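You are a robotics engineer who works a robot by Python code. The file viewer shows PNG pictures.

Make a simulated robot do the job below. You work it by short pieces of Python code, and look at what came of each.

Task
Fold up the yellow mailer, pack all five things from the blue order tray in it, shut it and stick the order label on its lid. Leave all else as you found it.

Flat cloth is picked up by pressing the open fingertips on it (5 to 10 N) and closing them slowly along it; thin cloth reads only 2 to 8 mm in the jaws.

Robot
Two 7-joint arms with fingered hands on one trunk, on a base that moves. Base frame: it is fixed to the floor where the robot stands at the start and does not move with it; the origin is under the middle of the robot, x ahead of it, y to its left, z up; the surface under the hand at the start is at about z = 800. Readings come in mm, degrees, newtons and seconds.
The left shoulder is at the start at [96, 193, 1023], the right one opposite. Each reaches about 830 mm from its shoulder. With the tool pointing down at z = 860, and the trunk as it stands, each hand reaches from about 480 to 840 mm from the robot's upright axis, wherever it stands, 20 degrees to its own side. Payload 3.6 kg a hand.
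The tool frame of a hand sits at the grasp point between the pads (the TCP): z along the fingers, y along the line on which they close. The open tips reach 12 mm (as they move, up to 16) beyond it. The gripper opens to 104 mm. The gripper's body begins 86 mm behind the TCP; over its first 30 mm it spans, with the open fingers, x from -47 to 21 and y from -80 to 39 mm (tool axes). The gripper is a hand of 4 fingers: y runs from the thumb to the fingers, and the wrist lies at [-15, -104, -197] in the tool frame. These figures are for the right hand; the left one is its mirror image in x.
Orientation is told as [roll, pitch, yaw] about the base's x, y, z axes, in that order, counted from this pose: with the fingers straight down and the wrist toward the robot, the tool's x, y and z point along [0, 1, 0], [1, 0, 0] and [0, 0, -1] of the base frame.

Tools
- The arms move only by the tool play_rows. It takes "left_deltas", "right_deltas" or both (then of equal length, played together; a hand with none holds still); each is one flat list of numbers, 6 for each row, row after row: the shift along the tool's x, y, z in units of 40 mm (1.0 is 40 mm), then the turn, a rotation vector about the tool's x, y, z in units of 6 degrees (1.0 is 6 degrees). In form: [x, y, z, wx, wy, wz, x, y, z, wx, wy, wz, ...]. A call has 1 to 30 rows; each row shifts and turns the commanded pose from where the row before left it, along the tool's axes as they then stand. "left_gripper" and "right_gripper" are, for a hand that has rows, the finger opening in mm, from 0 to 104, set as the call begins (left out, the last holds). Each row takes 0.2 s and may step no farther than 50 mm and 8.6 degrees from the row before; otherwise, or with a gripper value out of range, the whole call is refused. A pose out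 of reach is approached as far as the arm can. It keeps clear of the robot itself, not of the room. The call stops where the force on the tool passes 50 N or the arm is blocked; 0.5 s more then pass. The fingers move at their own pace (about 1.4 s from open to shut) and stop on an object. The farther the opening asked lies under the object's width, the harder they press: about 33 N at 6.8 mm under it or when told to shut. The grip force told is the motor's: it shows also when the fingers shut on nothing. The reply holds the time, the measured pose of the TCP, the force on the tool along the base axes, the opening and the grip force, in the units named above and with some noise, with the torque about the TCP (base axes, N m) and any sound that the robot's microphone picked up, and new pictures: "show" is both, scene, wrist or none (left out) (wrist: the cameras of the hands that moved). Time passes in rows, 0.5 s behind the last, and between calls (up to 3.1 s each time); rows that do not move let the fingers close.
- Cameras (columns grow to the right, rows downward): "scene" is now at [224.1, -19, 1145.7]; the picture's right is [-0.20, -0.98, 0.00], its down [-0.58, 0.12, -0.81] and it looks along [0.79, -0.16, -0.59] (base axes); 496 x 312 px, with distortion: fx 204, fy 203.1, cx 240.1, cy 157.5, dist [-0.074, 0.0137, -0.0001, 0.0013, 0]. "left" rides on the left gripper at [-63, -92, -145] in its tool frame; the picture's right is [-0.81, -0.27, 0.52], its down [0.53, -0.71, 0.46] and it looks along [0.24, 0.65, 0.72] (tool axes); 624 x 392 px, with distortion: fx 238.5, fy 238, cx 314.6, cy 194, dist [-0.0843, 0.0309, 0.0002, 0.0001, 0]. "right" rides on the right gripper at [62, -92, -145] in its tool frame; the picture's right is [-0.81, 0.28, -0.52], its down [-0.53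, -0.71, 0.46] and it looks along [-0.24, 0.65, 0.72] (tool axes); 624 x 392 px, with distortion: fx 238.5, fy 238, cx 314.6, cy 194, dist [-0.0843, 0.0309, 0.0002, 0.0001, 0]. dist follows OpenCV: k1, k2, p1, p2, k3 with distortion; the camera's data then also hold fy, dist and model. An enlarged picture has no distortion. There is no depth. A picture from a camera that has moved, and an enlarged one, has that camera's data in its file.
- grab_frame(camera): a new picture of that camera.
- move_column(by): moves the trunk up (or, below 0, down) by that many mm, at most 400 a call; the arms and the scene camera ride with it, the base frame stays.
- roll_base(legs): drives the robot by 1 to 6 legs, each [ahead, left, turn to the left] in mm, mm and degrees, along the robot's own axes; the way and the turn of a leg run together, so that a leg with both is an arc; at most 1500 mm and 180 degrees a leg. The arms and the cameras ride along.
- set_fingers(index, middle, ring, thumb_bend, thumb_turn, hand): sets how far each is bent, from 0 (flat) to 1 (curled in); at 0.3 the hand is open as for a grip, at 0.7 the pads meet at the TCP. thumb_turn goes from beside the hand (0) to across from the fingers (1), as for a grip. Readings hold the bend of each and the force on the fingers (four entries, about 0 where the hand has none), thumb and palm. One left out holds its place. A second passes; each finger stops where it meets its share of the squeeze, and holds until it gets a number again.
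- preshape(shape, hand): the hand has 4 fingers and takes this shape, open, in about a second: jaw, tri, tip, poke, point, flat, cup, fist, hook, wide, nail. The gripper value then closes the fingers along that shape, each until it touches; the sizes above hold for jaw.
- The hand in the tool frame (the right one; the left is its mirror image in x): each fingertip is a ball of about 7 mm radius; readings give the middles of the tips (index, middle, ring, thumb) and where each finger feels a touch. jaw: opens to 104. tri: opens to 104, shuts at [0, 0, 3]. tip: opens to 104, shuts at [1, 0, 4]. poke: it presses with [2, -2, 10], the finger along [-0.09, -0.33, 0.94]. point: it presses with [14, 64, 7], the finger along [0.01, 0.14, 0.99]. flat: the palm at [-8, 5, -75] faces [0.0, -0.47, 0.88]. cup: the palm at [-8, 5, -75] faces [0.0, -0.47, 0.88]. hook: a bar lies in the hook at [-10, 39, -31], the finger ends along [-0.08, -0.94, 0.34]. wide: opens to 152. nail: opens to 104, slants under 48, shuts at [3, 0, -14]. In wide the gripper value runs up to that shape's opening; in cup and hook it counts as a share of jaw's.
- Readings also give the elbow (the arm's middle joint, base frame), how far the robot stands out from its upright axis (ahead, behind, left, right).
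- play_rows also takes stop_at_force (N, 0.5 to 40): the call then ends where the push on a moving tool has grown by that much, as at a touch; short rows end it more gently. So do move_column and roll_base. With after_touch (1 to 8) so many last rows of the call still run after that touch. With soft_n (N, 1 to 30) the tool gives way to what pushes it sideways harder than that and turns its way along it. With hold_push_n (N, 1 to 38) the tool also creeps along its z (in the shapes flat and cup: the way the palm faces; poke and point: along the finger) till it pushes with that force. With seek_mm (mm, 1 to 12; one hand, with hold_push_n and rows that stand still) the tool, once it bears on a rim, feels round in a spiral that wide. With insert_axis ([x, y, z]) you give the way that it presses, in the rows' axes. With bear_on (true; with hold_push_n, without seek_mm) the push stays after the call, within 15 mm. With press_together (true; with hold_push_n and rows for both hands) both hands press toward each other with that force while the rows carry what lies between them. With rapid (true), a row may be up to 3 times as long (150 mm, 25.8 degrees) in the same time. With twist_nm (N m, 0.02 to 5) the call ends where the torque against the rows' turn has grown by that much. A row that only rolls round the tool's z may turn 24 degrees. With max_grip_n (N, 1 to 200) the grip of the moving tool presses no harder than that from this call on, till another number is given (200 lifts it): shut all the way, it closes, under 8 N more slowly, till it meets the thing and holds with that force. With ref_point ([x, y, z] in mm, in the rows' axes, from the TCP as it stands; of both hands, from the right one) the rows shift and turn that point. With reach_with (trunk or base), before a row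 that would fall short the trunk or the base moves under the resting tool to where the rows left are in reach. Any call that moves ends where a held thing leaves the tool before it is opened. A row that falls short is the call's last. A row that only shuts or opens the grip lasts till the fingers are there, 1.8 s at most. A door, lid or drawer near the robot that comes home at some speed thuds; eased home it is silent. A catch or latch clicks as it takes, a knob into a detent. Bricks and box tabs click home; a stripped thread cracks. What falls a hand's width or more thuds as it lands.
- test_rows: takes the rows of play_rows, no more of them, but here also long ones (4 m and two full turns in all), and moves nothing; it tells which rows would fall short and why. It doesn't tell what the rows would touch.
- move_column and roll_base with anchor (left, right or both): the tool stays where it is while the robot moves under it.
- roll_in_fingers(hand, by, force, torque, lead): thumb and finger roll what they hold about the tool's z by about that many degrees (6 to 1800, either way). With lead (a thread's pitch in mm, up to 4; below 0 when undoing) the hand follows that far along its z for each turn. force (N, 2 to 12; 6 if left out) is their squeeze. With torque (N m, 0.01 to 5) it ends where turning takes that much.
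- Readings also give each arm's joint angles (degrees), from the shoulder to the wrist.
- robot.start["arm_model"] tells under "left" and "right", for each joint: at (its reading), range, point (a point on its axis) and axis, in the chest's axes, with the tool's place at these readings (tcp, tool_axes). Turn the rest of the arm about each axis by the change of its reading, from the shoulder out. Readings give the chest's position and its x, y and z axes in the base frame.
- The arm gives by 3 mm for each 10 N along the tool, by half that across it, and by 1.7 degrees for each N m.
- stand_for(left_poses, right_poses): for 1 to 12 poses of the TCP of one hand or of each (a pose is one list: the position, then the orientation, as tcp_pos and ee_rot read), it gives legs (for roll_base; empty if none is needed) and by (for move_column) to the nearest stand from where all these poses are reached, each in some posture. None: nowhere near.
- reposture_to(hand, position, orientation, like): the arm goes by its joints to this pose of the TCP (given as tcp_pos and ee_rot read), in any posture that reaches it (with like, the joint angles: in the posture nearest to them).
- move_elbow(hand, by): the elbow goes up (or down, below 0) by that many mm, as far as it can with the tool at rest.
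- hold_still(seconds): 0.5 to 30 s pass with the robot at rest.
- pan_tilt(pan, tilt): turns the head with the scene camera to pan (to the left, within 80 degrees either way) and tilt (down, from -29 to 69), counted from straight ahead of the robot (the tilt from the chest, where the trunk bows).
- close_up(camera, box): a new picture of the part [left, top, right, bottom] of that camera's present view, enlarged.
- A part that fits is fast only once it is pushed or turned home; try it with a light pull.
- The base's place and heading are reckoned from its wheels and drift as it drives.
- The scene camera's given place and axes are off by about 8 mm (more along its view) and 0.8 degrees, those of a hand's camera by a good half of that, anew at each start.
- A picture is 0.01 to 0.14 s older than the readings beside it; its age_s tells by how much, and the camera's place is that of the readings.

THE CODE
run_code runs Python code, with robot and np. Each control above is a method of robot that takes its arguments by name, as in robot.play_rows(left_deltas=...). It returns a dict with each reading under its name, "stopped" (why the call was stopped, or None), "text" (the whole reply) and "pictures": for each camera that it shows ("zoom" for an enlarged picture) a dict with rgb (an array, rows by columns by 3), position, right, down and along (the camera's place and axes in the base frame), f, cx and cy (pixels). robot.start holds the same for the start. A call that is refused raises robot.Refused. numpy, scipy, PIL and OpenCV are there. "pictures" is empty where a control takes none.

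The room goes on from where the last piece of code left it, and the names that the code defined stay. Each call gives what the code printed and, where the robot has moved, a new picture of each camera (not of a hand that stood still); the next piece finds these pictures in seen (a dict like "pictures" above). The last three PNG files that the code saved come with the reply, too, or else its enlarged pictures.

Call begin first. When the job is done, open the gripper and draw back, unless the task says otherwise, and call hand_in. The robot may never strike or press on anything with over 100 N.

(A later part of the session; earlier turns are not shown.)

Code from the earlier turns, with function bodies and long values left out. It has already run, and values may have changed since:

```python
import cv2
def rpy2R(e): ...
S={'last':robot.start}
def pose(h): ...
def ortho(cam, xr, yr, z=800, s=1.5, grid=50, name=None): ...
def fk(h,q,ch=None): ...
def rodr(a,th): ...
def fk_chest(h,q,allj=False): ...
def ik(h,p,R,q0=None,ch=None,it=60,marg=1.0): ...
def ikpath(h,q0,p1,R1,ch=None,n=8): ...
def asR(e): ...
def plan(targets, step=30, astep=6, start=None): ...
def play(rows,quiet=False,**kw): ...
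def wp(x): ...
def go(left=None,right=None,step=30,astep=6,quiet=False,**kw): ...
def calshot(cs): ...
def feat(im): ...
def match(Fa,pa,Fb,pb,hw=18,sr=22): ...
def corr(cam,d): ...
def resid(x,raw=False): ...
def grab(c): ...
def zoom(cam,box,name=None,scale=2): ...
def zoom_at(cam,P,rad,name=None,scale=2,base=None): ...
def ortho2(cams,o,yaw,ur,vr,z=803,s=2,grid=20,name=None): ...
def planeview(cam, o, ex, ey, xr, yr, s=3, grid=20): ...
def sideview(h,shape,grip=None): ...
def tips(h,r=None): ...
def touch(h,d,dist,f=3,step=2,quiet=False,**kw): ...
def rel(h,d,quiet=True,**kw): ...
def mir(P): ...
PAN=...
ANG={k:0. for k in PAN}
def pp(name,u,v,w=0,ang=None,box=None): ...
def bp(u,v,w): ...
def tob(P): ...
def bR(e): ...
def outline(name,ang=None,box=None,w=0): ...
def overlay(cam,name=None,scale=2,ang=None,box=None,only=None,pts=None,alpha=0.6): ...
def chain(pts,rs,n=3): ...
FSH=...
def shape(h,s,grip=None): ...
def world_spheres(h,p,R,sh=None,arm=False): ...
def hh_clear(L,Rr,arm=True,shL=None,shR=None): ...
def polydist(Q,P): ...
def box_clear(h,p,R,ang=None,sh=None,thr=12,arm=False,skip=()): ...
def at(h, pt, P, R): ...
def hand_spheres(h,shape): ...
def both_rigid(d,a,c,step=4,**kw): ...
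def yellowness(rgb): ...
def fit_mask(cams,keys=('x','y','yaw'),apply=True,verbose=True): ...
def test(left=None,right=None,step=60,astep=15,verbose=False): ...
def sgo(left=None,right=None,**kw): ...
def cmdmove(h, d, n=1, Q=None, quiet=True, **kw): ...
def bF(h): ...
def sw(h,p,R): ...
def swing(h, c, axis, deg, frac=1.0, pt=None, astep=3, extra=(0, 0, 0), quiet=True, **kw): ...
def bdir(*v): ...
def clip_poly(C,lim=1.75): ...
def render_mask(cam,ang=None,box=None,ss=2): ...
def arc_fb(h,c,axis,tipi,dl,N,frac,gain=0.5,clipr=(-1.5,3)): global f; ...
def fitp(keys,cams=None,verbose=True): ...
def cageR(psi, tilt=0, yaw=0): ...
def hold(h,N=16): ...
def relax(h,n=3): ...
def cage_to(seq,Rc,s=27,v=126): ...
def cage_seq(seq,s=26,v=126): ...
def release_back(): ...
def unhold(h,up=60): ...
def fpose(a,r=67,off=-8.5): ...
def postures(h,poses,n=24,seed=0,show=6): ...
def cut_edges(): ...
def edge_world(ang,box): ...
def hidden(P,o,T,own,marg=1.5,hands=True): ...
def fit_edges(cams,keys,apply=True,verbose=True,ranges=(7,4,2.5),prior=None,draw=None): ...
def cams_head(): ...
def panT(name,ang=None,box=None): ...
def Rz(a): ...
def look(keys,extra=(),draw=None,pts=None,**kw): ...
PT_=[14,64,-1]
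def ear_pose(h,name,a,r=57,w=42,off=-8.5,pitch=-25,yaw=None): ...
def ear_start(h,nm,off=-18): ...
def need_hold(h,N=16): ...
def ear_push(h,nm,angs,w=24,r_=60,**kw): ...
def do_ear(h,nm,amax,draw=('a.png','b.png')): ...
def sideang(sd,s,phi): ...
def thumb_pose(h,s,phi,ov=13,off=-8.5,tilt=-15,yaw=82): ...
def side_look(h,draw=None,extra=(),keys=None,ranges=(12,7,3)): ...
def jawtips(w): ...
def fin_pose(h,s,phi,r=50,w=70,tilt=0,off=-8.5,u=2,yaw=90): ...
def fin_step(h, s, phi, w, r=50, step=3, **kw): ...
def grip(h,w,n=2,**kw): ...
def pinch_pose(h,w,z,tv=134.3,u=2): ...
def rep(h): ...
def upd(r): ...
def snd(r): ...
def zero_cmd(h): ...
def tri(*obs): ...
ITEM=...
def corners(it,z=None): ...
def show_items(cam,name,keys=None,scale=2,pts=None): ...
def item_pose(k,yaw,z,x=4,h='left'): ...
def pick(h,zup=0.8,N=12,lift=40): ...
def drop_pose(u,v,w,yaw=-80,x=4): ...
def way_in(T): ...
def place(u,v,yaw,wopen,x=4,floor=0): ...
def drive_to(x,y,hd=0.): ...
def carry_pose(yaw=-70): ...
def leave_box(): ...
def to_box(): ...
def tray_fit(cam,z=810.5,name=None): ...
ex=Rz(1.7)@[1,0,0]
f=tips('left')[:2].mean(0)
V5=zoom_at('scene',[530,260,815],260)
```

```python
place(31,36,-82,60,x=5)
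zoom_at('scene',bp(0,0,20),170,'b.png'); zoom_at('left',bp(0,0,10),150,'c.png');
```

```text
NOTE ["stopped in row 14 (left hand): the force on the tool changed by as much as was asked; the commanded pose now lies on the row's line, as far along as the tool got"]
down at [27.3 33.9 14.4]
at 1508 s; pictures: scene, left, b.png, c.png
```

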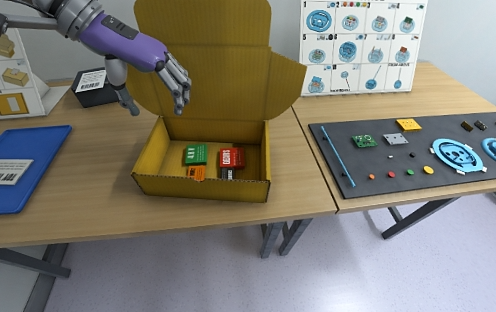

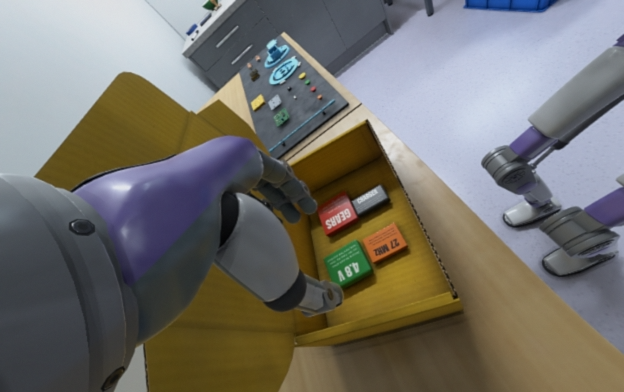

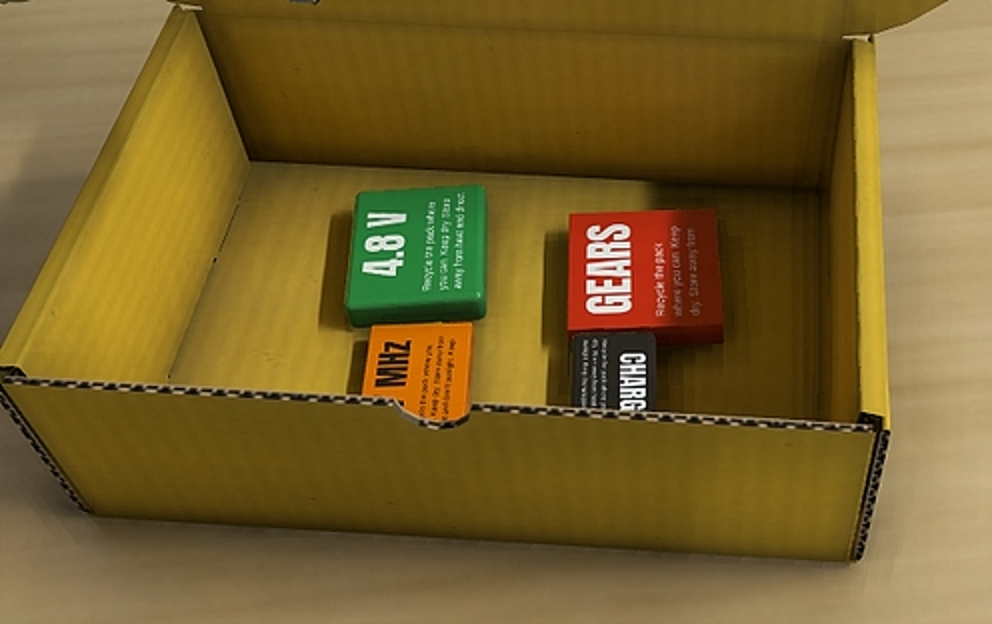

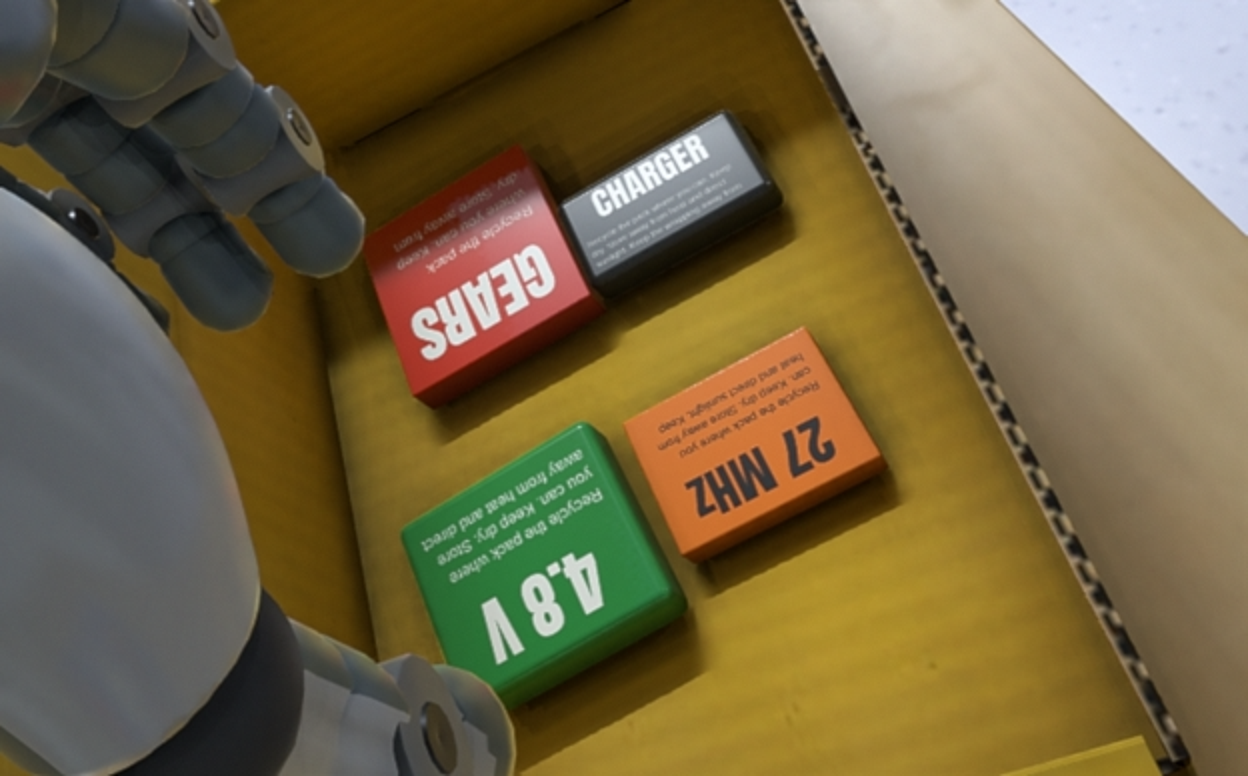

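```python
leave_box(); drive_to(-25,-50,0); upd(robot.pan_tilt(pan=30,tilt=46))
V5=zoom_at('scene',[510,260,815],260); tray_fit(V5)
def white_fit(cam,z=807.7):
    s=3; xr=(380,660); yr=(150,380); im=ortho(cam,xr,yr,z=z,s=s,grid=0).astype(int)
    m=((im.min(2)>125)&(im.max(2)-im.min(2)<35)).astype(np.uint8); m=cv2.morphologyEx(m,cv2.MORPH_OPEN,np.ones((3,3),np.uint8))
    n,lab,st,_=cv2.connectedComponentsWithStats(m); k=1+st[1:,4].argmax(); ij=np.argwhere(lab==k); P=np.c_[xr[1]-ij[:,0]/s,yr[1]-ij[:,1]/s].astype(np.float32)
    (cx,cy),(a,b),an=cv2.minAreaRect(P)
    if a>b: a,b,an=b,a,an+90
    an=(an+90)%180-90; print('booklet centre %.1f %.1f size %.1f %.1f yaw %.1f'%(cx,cy,a,b,an)); return cx,cy,an
cx,cy,an=white_fit(zoom_at('scene',[490,260,808],110)); ITEM['white'].update(c=[cx,cy],yaw=an)
sgo(left=(np.array([430,190,960.]),rpy2R([0,0,-55])),step=20,quiet=True)
shape('left','nail',84); r=upd(robot.hold_still(seconds=1)); print(r['left_fingertips'],r['left_bend'],r['left_grip_width'])
zoom_at('scene',pose('left')[0]+[0,0,25],95,'a.png')
for w in (72,60,48):
    r=grip('left',w,n=3); print(w,r['left_fingertips'],r['left_grip_width'])
    if w==72: zoom_at('scene',pose('left')[0]+[0,0,25],95,'b.png')
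zoom_at('scene',pose('left')[0]+[0,0,25],95,'c.png');
```

```text
at [-28.2, -47.3, 0.1] None
tray centre 508.7 263.4 size 274.3 203.5 yaw 1.3
booklet centre 488.8 266.8 size 74.2 106.5 yaw -4.2
[[-0.2, 49.5, 4.2], [8.5, -4.4, -47.7], [24.2, -6.9, -54.2], [0.7, -49.7, 3.7]] [0.38, 0.93, 0.95, 0.37, 0.98] 83.3
72 [[-0.4, 42.7, 3.9], [8.5, -4.4, -47.7], [24.2, -6.9, -54.2], [-0.6, -44.2, 2.5]] 71.6
60 [[-0.3, 36.9, -5.1], [8.5, -4.4, -47.7], [24.2, -6.9, -54.2], [-0.3, -37.9, -6.1]] 60.0
48 [[-1.7, 30.4, -14.0], [8.5, -4.4, -47.7], [25.8, -7.1, -55.2], [-0.4, -31.7, -13.9]] 48.5
at 1522 s; pictures: scene, right, left, a.png, b.png, c.png
```

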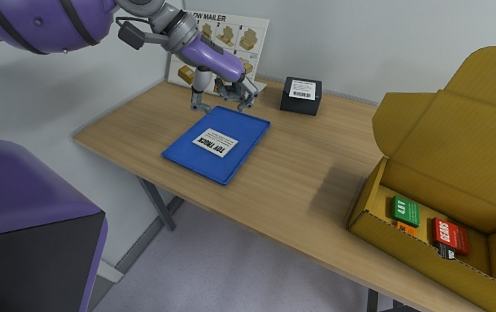

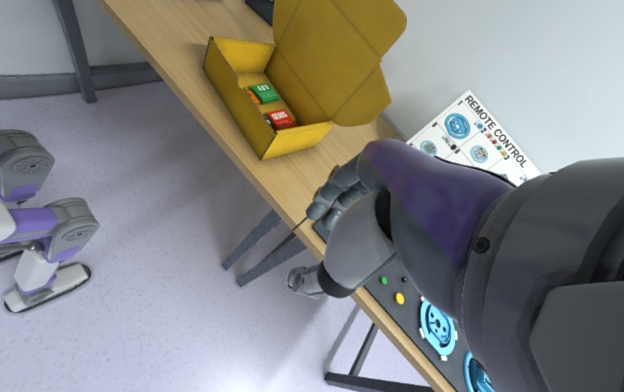

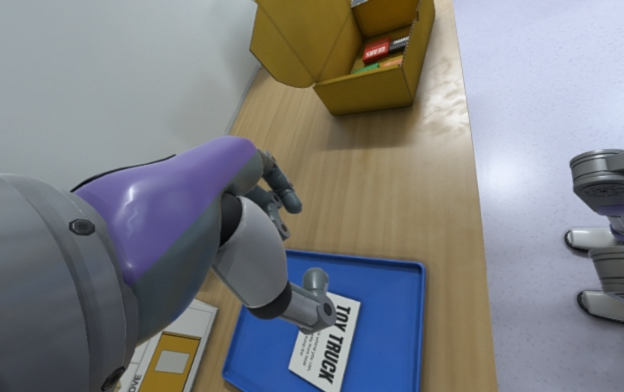

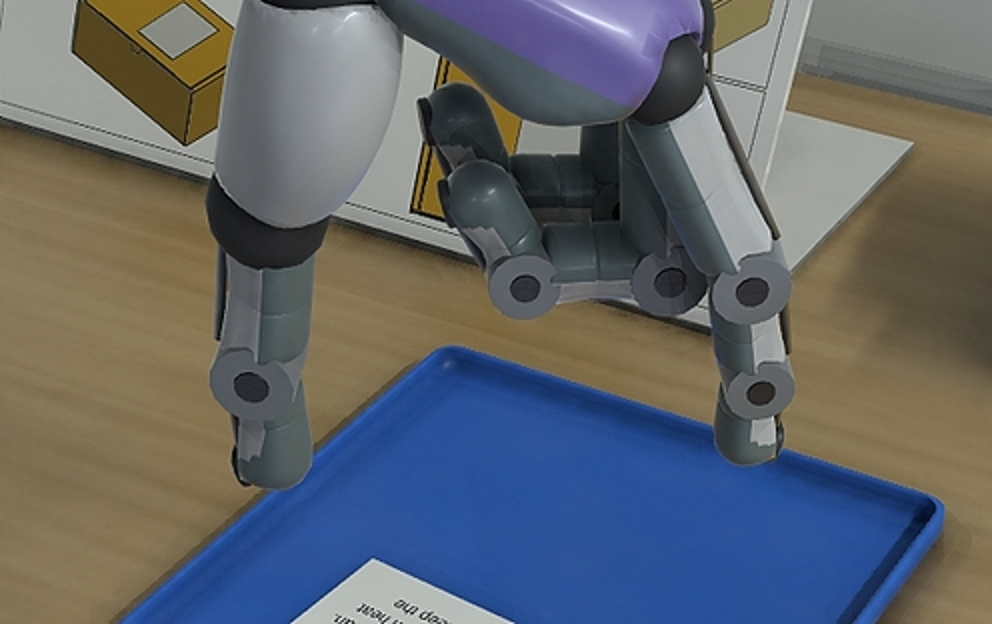

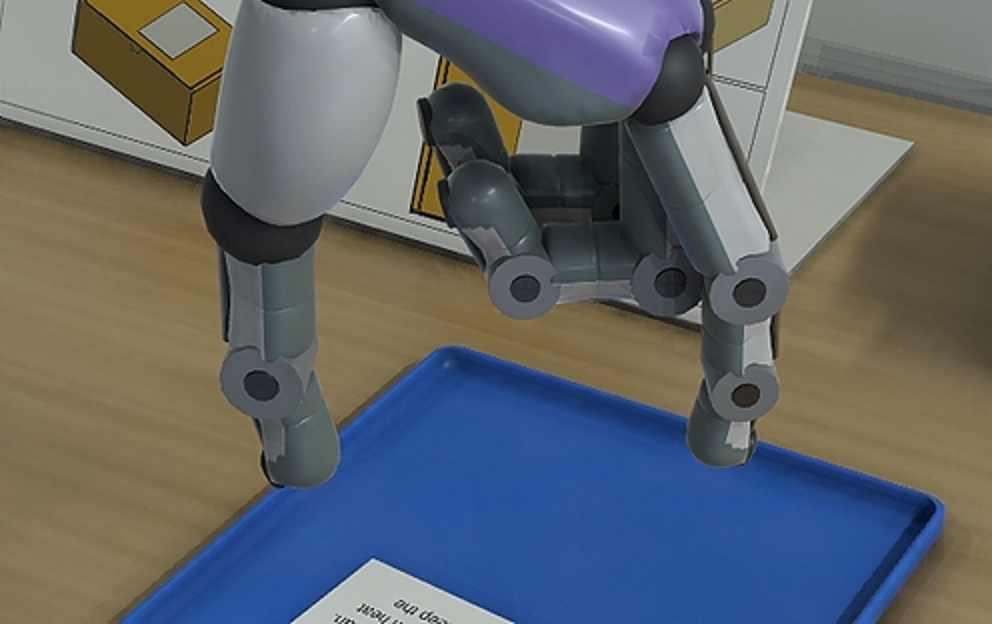

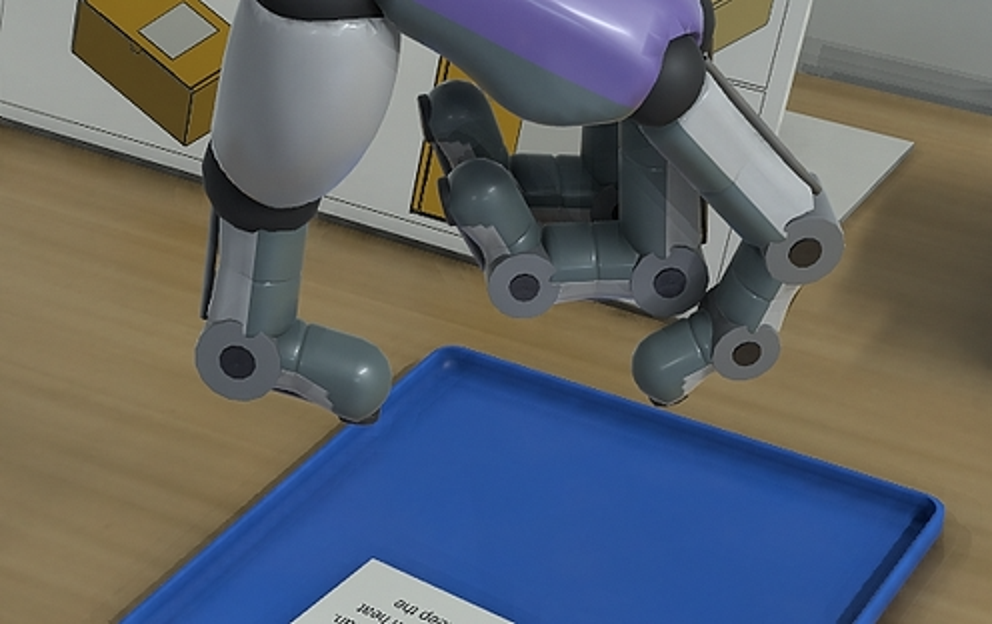

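```python
shape('left','jaw',84)
def book_pose(z,pitch=0.9,x=2):
    R=Rz(ITEM['white']['yaw'])@rpy2R([0,-pitch,0]); return np.r_[ITEM['white']['c'],z]-R@np.array([x,0,0]),R
ITEM['white']['c']=[488.5,266.0]
T=book_pose(840); print(sw('left',*T))
sgo(left=[(T[0]+[0,0,70],T[1]),T],step=20,quiet=True); print(tips('left'))
show_items(zoom_at('left',[490,260,820],110),'a.png')
sgo(left=book_pose(822),step=6,quiet=True,stop_at_force=3)
touch('left',[0,0,-1],10,f=2,step=0.8,quiet=True)
r=upd(robot.play_rows(left_deltas=[0]*30,hold_push_n=3)); print(tips('left'),r['left_finger forces'],r['left_force'])
r=upd(robot.play_rows(left_deltas=[0]*60,left_gripper=40,max_grip_n=6,hold_push_n=3)); print(r['left_grip_width'],r['left_grasp_force'],r['left_finger forces'],r['left_force'],r.get('left_touch'),tips('left'))
zoom_at('scene',[490,260,815],90,'b.png');
```

```text
361
[[532.1 255.  836.4]
 [533.9 271.1 836.2]
 [536.5 288.5 840.3]
 [436.  267.2 836.5]]
NOTE ["stopped in row 12 (left hand): the force on the tool changed by as much as was asked; the commanded pose now lies on the row's line, as far along as the tool got"]
[[539.2 254.  811.7]
 [541.1 270.1 811.5]
 [543.8 287.5 815.7]
 [442.9 266.9 811.3]] [0.1, 2.2, 0.0, 0.1, 1.3, 0.0] [-0.2, -1.0, 2.8]
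55.7 6.2 [1.9, 1.5, 0.0, 0.0, 5.4, 0.0] [-0.9, 0.4, 4.1] [[-8.7, 33.7, 12.4], [14.5, 35.0, 12.1], None, [2.4, -37.9, 9.4]] [[523.2 253.  815.9]
 [527.7 270.2 816.4]
 [521.6 286.  819.3]
 [453.7 264.5 815.7]]
at 1535 s; pictures: scene, left, a.png, b.png
```

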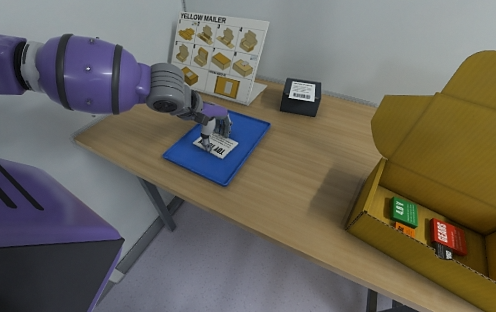

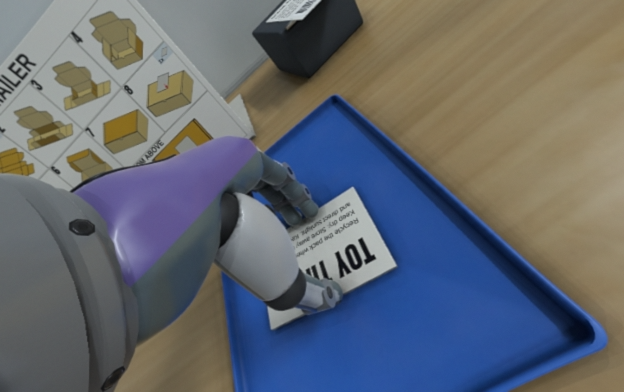

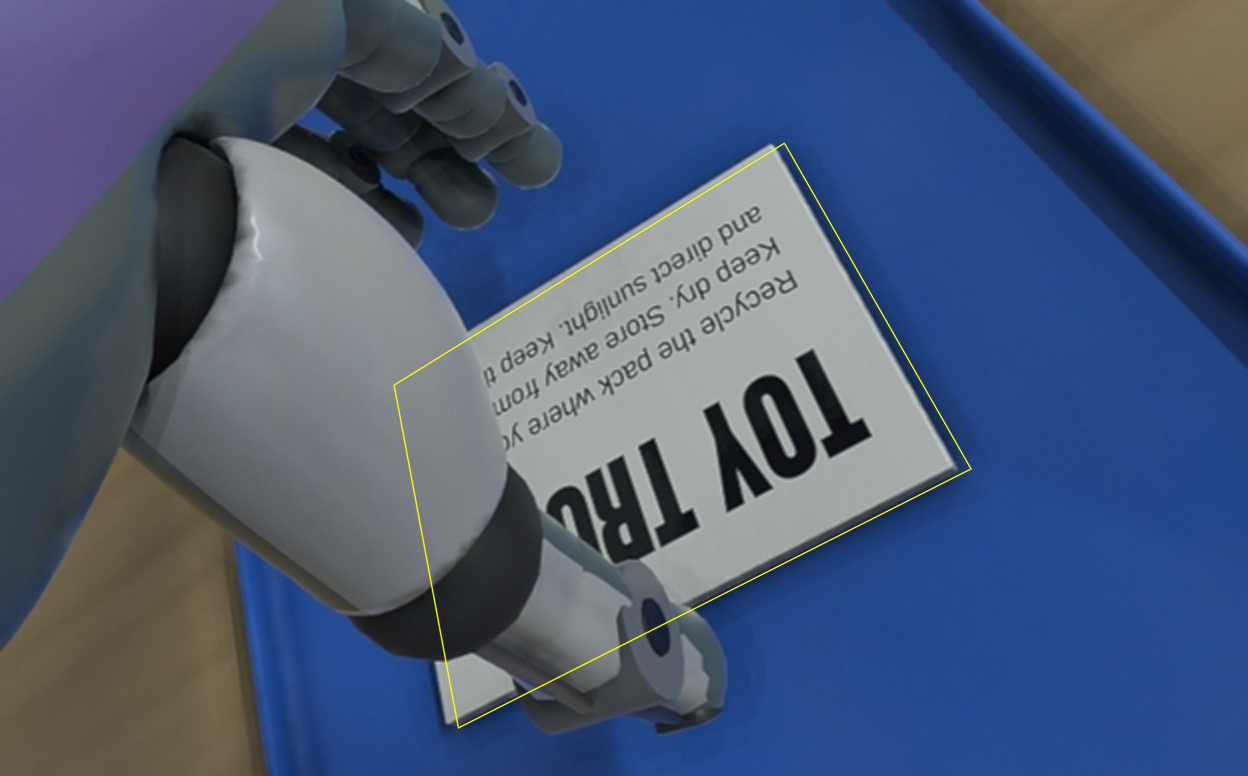

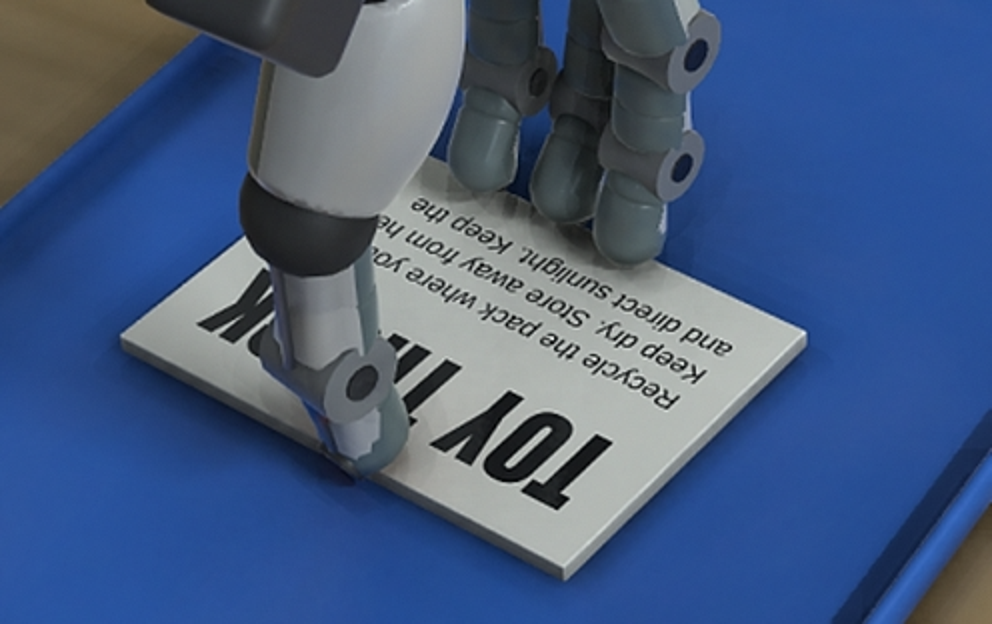

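```python
r=cmdmove('left',[0,0,13],n=8); r=upd(robot.hold_still(seconds=1)); print(r['left_grip_width'],r['left_grasp_force'],r['left_finger forces'],r['left_mean force'],r.get('left_touch'),tips('left'))
zoom_at('scene',[490,260,820],90,'b.png');
```

```text
55.6 6.2 [2.0, 1.7, 0.0, 0.0, 3.9, 0.1] [-0.11, 0.42, 0.1] [[-9.7, 35.6, 11.9], [12.6, 34.3, 11.7], None, [4.0, -37.7, 11.0]] [[522.  255.8 826.9]
 [526.5 273.  827.3]
 [520.4 288.8 830.2]
 [453.3 266.4 826.5]]
at 1538 s; pictures: scene, left, b.png
```

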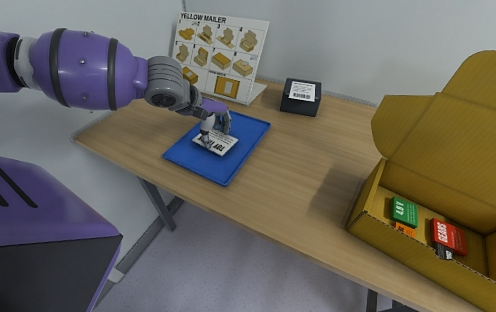

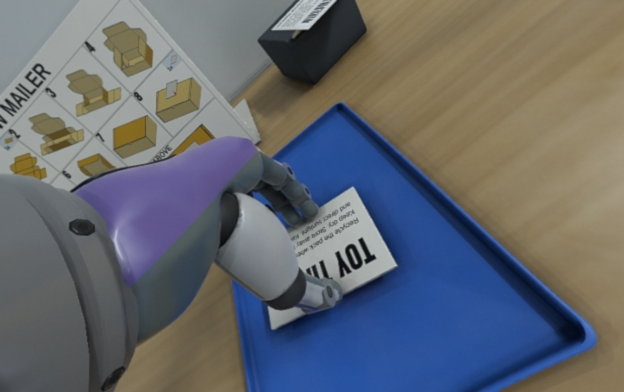

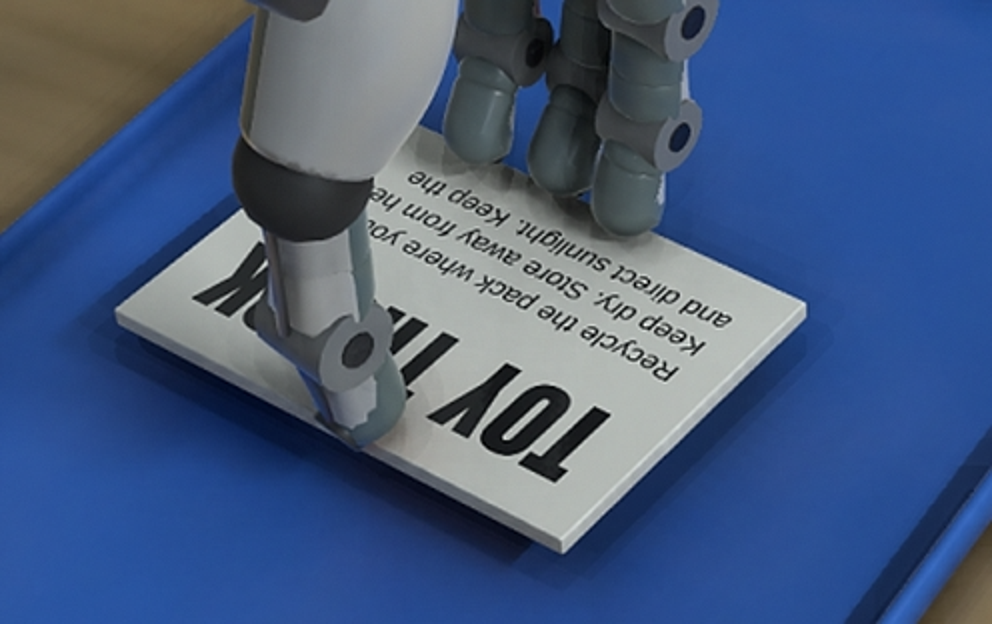

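```python
def held(tag=''):
    r=upd(robot.hold_still(seconds=0.5)); print(tag,'w',r['left_grip_width'],'g',r['left_grasp_force'],r['left_finger forces'][:5],r.get('left_touch')); return r['left_grasp_force']>3
upd(robot.hold_still(seconds=6)); held('wait')
rows=[]
for d in ([0,0,6],[0,0,-6],[0,0,6],[0,0,-6],[8,0,0],[-8,0,0],[0,8,0],[0,-8,0]): rows+=[d[0]/40,d[1]/40,-d[2]/40,0,0,0]
upd(robot.play_rows(left_deltas=rows)); held('shake')
zoom_at('scene',[490,260,820],90,'b.png');
```

```text
wait w 55.6 g 6.1 [1.9, 1.8, 0.1, 0.1, 3.8] [[-10.4, 34.8, 12.1], [11.6, 35.5, 11.8], None, [4.5, -38.1, 10.7]]
shake w 55.6 g 5.8 [2.0, 1.7, 0.0, 0.0, 3.9] [[-9.7, 35.6, 12.4], [11.7, 35.3, 12.1], None, [4.1, -38.5, 10.6]]
at 1547 s; pictures: scene, b.png
```

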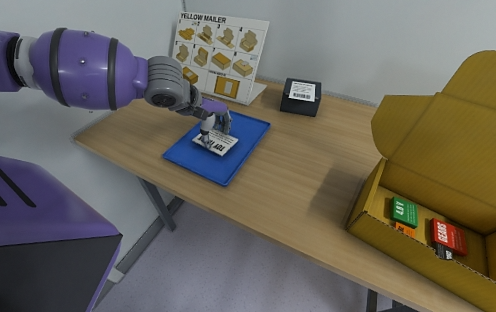

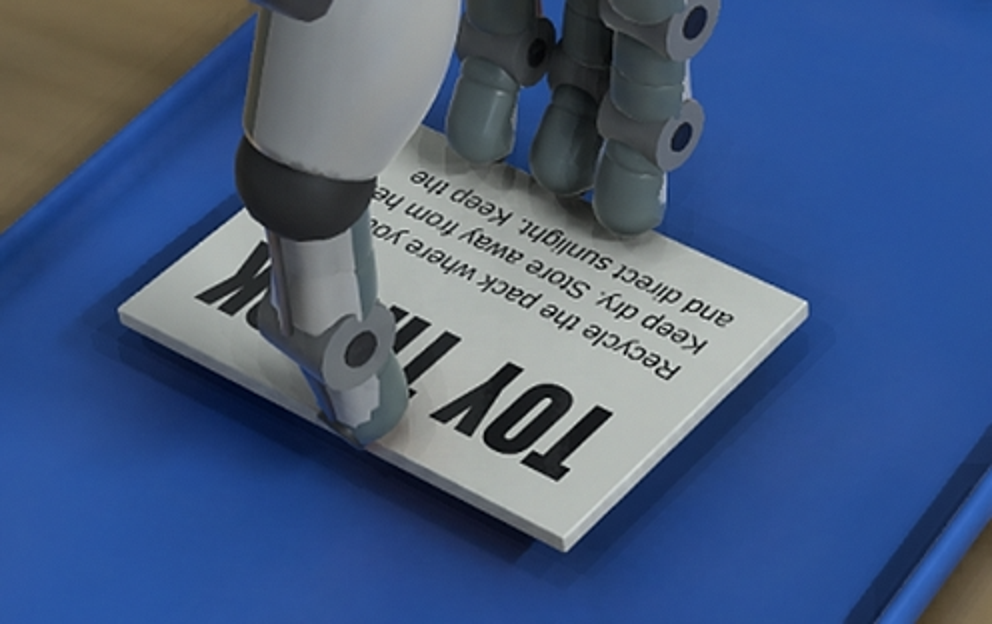

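```python
p,R=pose('left'); X,Y,H=S['last']['robot x, y, heading']
sgo(left=[(np.r_[p[:2],848],R),(np.array([X+470,Y+290,848]),rpy2R([0,0,-70]))],step=10,astep=3,quiet=True); assert held('turned')
r=drive_to(0,-245,-3.5); assert held('driven'); upd(robot.pan_tilt(pan=0,tilt=50))
look(('x','y','yaw','front','back','lid'),('left',),ranges=(8,5,3))
print(tob(pose('left')[0]))
T=drop_pose(8,-6,33,-87,4); W=[(bp(-25,215,135),bR([0,0,-80]))]+[(T[0]+bdir(-15,20,95),T[1]),(T[0]+[0,0,75],T[1]),(T[0]+[0,0,10],T[1])]
print([(sw('left',*w),box_clear('left',*w,sh=80.,thr=12,arm=True,skip=('base',))) for w in W],test(left=W))
```

```text
turned w 55.2 g 6.3 [1.8, 1.5, 0.1, 0.1, 3.6] [[-10.9, 34.5, 11.4], [12.7, 35.6, 11.5], None, [5.3, -38.2, 10.9]]
at [-4.9, -242.0, -3.3] None
driven w 55.2 g 5.9 [1.8, 1.5, 0.0, 0.1, 3.7] [[-10.0, 34.7, 12.2], [12.7, 35.2, 12.2], None, [4.6, -38.4, 11.3]]
x 472.0(0.5)  y -234.3(0.3)  yaw -7.9(0.1)  front 91.1(0.3)  back 88.5(1.9)  lid -0.8(3.2) | n 69 inl 0.93
[-24.3 248.1  49.6]
[(428, []), (406, []), (420, []), (422, [])] True
at 1557 s; pictures: scene, right, left, 1953_zoom.png, 1954_zoom.png
```

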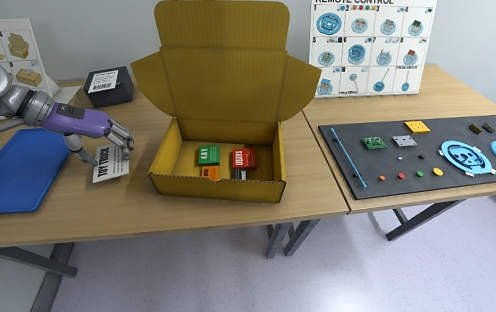

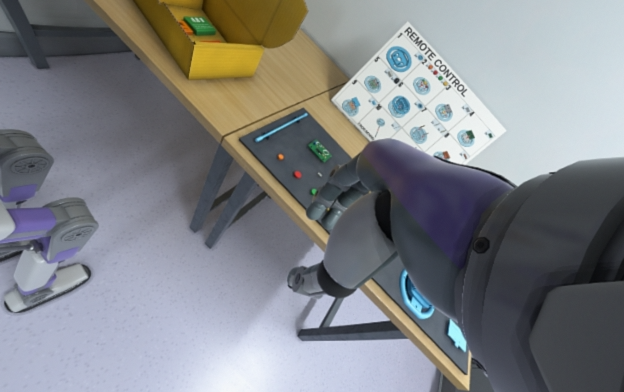

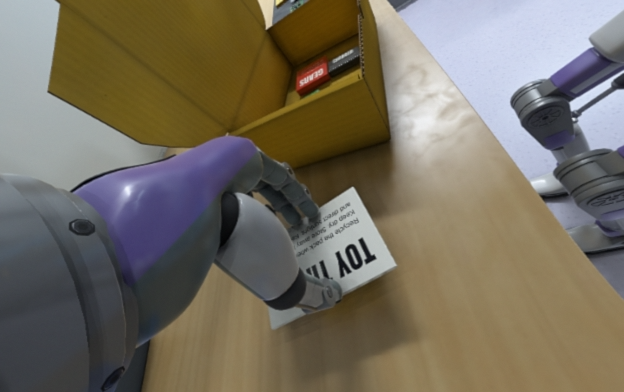

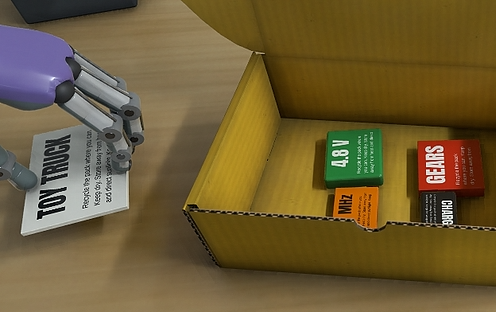

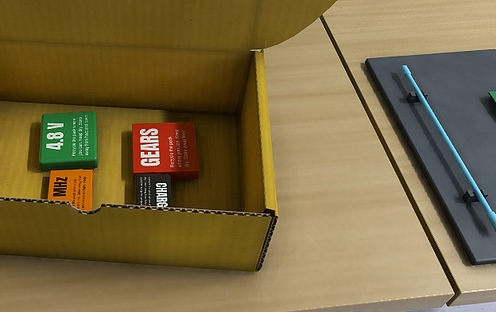

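```python
sgo(left=W[:3],step=10,astep=3,quiet=True); assert held('over')
r=sgo(left=W[3],step=6,quiet=True,stop_at_force=3)
touch('left',[0,0,-1],16,f=1.5,step=0.8,quiet=True); print(tob(pose('left')[0]))
grip('left',84,n=4,max_grip_n=200)
sgo(left=[W[3],W[2],(W[1][0]+[0,0,25],W[1][1])],step=12,quiet=True)
zoom_at('scene',bp(0,0,20),170,'b.png'); zoom_at('left',bp(0,0,10),150,'c.png');
```

```text
over w 55.2 g 5.9 [1.7, 1.5, 0.0, 0.0, 3.6] [[-10.2, 35.9, 12.4], [14.2, 35.0, 11.7], None, [4.5, -38.1, 11.2]]
NOTE ["stopped in row 15 (left hand): the force on the tool changed by as much as was asked; the commanded pose now lies on the row's line, as far along as the tool got"]
[ 3.  -7.5 34.3]
at 1576 s; pictures: scene, left, b.png, c.png
```

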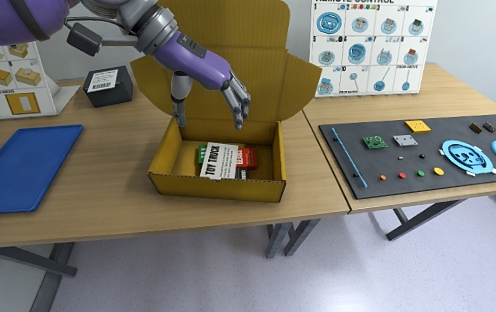

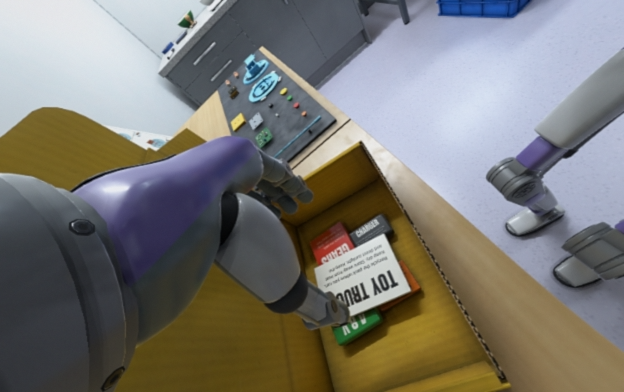

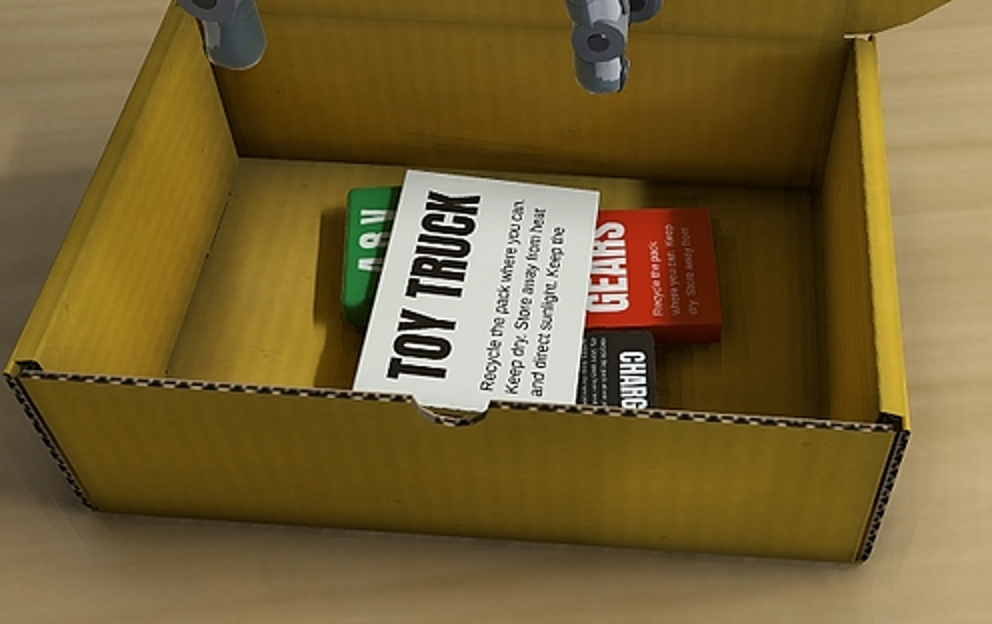

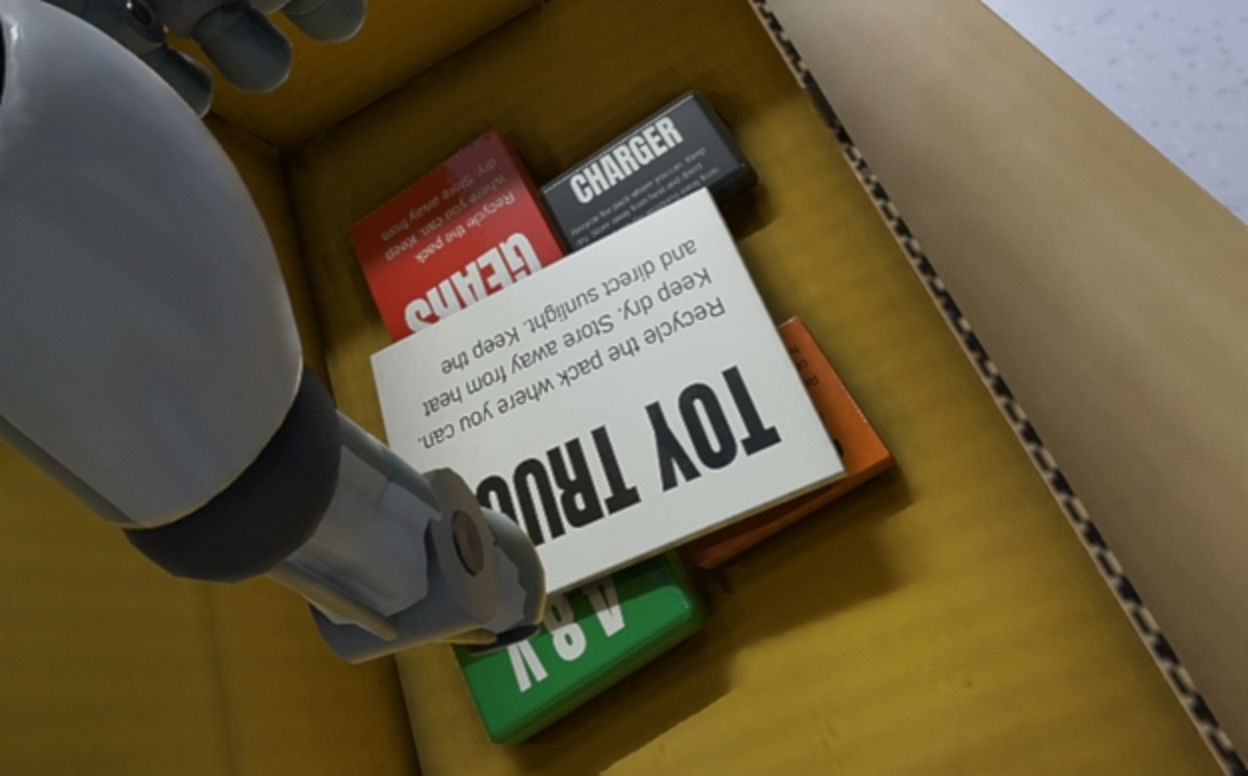

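```python
for k in ('lid','tuck','dustR','front'): print(k,np.round(np.array(PAN[k][2]),1).tolist())
print(PT_,FSH['point'])
for a in (0,90): print(a,'crease',tob(pp('lid',318,0,0,{'lid':a,'back':90})),'hinge',tob(pp('lid',159.5,0,0,{'lid':a,'back':90})))
print('front top',tob(pp('front',-159.5,50,0,{'front':90})),'strip',tob(pp('stripR',0,-207,0)),'inner',tob(pp('innerR',0,-230,0)),'dust',tob(pp('dustR',240,-150,0,{'lid':90,'back':90,'dustR':90})))
p,R=pose('left'); sgo(left=[(p+bdir(-30,0,25),R),(bp(-110,150,180),bR([0,0,-40]))],step=20,quiet=True)
look(('x','y','yaw','front','back','lid','tuck','dustL','dustR'),('left','right'),pts=((bp(40,110,130),220),(bp(40,-110,130),220)),draw=['a.png','b.png']);
```

```text
lid [[159.5, -115.0], [159.5, 115.0], [318.0, 115.0], [318.0, -115.0]]
tuck [[318, -110], [318, 110], [372, 110], [385, 105], [390, 92], [390, -92], [385, -105], [372, -110]]
dustR [[162.0, -115.0], [312.0, -115.0], [287.0, -183.5], [229.0, -183.5], [200.0, -168.0], [176.0, -149.0], [165.0, -131.0]]
front [[-81.3, -123.0], [-81.3, 123.0], [-160.0, 123.0], [-160.0, 11.0], [-152.0, 7.0], [-149.0, 0.0], [-152.0, -7.0], [-160.0, -11.0], [-160.0, -123.0]]
[14, 64, -1] [[[8, 30, -80], [11, 53, -40], [13, 62, -15], [14, 64, -1]], [[-11, 34, -80], [-10, 25, -33], [-10, 0, -38], [-10, -7, -55]], [[-30, 30, -80], [-28, 20, -36], [-26, -3, -42], [-25, -10, -59]], [[0, -28, -98], [15, -14, -56], [19, 14, -31], [19, 34, -26]]]
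0 crease [ 80.3   0.  237.1] hinge [80.3  0.  78.6]
90 crease [-77.2  -0.   77.6] hinge [81.3 -0.  77.5]
front top [-80.3  50.   78.6] strip [   0.  -122.3   78. ] inner [  -0.  -119.8   59.5] dust [   0.8 -114.    43.5]
x 471.6(0.5)  y -233.0(0.3)  yaw -7.9(0.1)  front 91.5(0.3)  back 87.7(2.1)  lid -0.8(3.0)  tuck 0.3(5.8)  dustL -1.0(1.3)  dustR -0.4(1.4) | n 122 inl 0.93
at 1579 s; pictures: scene, left, a.png, b.png
```

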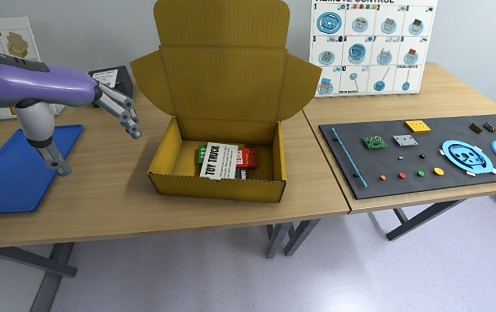

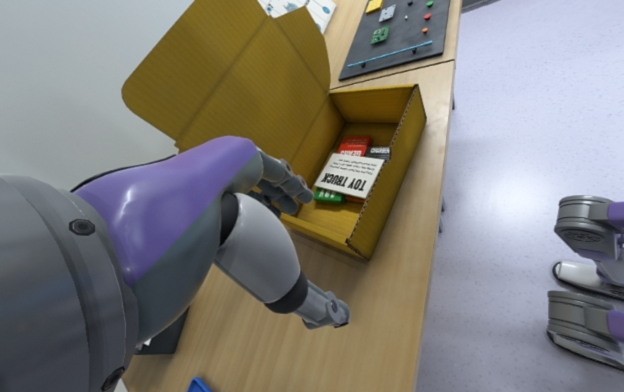

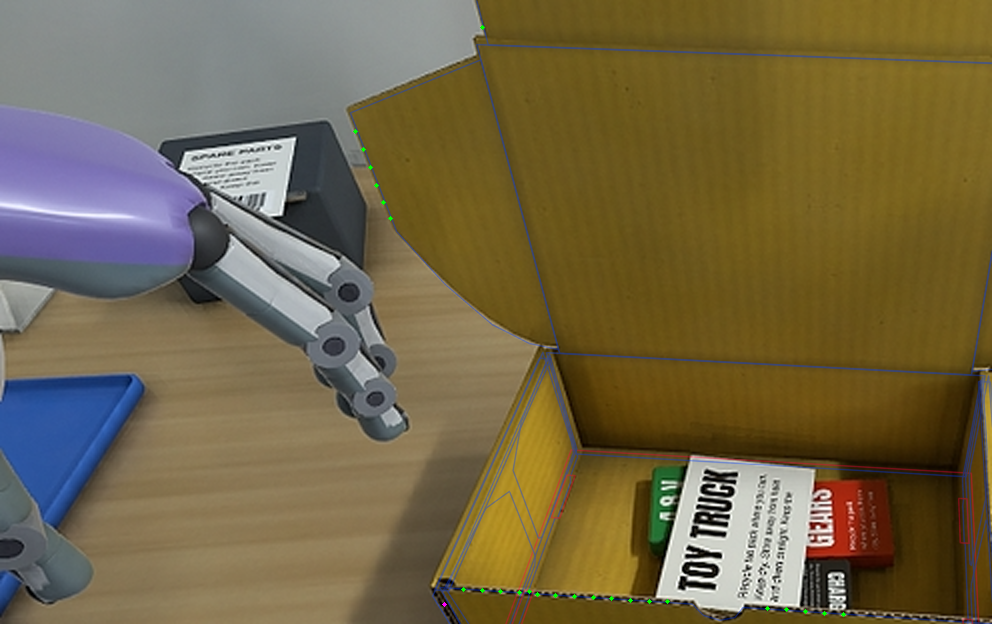

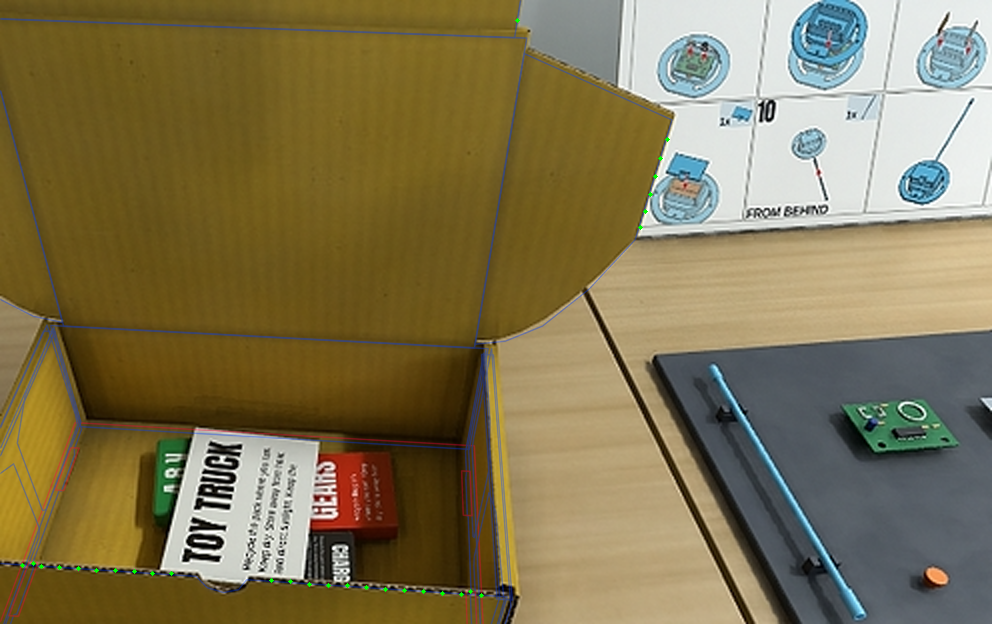

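```python
ANG.update(back=90,front=90,lid=-3.2,tuck=0.5,dustL=0,dustR=0)
def dust_pose(h,a,pitch,yaw,r=43,ul=205,off=-8.5,lid=None):
    sd='R' if h=='right' else 'L'; sg=-1 if sd=='R' else 1
    P=pp('dust'+sd,ul,sg*(115+r),off,{'dust'+sd:a,'lid':LID0 if lid is None else lid}); return at(h,PT_,P,bR([0,pitch,-sg*yaw]))
LID0=-3.2
HL=(bp(0,8,33),bR([0,0,-60]))
print('hold',sw('left',*HL),box_clear('left',*HL,sh=40.,ang={'dustR':128},thr=30,arm=True,skip=('base',)))
def minclear(h,T,ang,sh):
    b=[x for x in box_clear(h,*T,ang=ang,sh=sh,thr=40) if not (x[0].startswith('dust') and x[1]=='indextip')]
    return min(b,key=lambda x:x[2]) if b else None
for a in (0,30,60,90,110,128):
    out=[]
    for pitch in (-25,-40,-55):
        for yaw in (60,75,90,105):
            T=dust_pose('right',a,pitch,yaw); m=minclear('right',T,{'dustR':a},'point'); out.append((pitch,yaw,m[2],m[1][:3],sw('right',*T)))
    print(a,out)
```

```text
hold 370 [('back', 'ring', 26), ('lid', 'ring', 27), ('lid', 'palm', 29), ('table', 'middletip', 22)]
0 [(-25, 60, -9, 'ind', 395), (-25, 75, -7, 'ind', 456), (-25, 90, 0, 'ind', 516), (-25, 105, 2, 'ind', 570), (-40, 60, -9, 'ind', 405), (-40, 75, -5, 'ind', 469), (-40, 90, 0, 'ind', 531), (-40, 105, 3, 'ind', 589), (-55, 60, -7, 'ind', 429), (-55, 75, -4, 'ind', 491), (-55, 90, 0, 'ind', 551), (-55, 105, 4, 'ind', 607)]
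30 [(-25, 60, 0, 'ind', 373), (-25, 75, 2, 'ind', 434), (-25, 90, 4, 'ind', 493), (-25, 105, 5, 'ind', 548), (-40, 60, 0, 'ind', 384), (-40, 75, 3, 'ind', 448), (-40, 90, 5, 'ind', 510), (-40, 105, 7, 'ind', 566), (-55, 60, 0, 'ind', 409), (-55, 75, 4, 'ind', 470), (-55, 90, 7, 'ind', 530), (-55, 105, 9, 'ind', 585)]
60 [(-25, 60, 4, 'ind', 352), (-25, 75, 5, 'ind', 413), (-25, 90, 7, 'ind', 472), (-25, 105, 7, 'ind', 527), (-40, 60, 6, 'ind', 363), (-40, 75, 8, 'ind', 427), (-40, 90, 9, 'ind', 488), (-40, 105, 10, 'ind', 546), (-55, 60, 7, 'ind', 389), (-55, 75, 9, 'ind', 449), (-55, 90, 11, 'ind', 509), (-55, 105, 12, 'ind', 565)]
90 [(-25, 60, 7, 'ind', 337), (-25, 75, 7, 'ind', 398), (-25, 90, 7, 'ind', 458), (-25, 105, 7, 'ind', 514), (-40, 60, 9, 'ind', 348), (-40, 75, 10, 'ind', 412), (-40, 90, 10, 'ind', 474), (-40, 105, 10, 'ind', 532), (-55, 60, 11, 'ind', 375), (-55, 75, 12, 'ind', 435), (-55, 90, 12, 'ind', 495), (-55, 105, 12, 'ind', 552)]
110 [(-25, 60, 8, 'ind', 334), (-25, 75, 7, 'ind', 395), (-25, 90, 7, 'ind', 455), (-25, 105, 6, 'ind', 512), (-40, 60, 10, 'ind', 344), (-40, 75, 10, 'ind', 408), (-40, 90, 9, 'ind', 471), (-40, 105, 8, 'ind', 530), (-55, 60, 12, 'ind', 371), (-55, 75, 12, 'ind', 431), (-55, 90, 11, 'ind', 492), (-55, 105, 10, 'ind', 549)]
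128 [(-25, 60, 8, 'ind', 336), (-25, 75, 7, 'ind', 397), (-25, 90, 6, 'ind', 458), (-25, 105, 4, 'ind', 515), (-40, 60, 10, 'ind', 345), (-40, 75, 9, 'ind', 409), (-40, 90, 8, 'ind', 472), (-40, 105, 6, 'ind', 532), (-55, 60, 12, 'ind', 373), (-55, 75, 11, 'ind', 433), (-55, 90, 9, 'ind', 493), (-55, 105, 7, 'ind', 551)]
at 1579 s; pictures: none, as the robot has not moved
```

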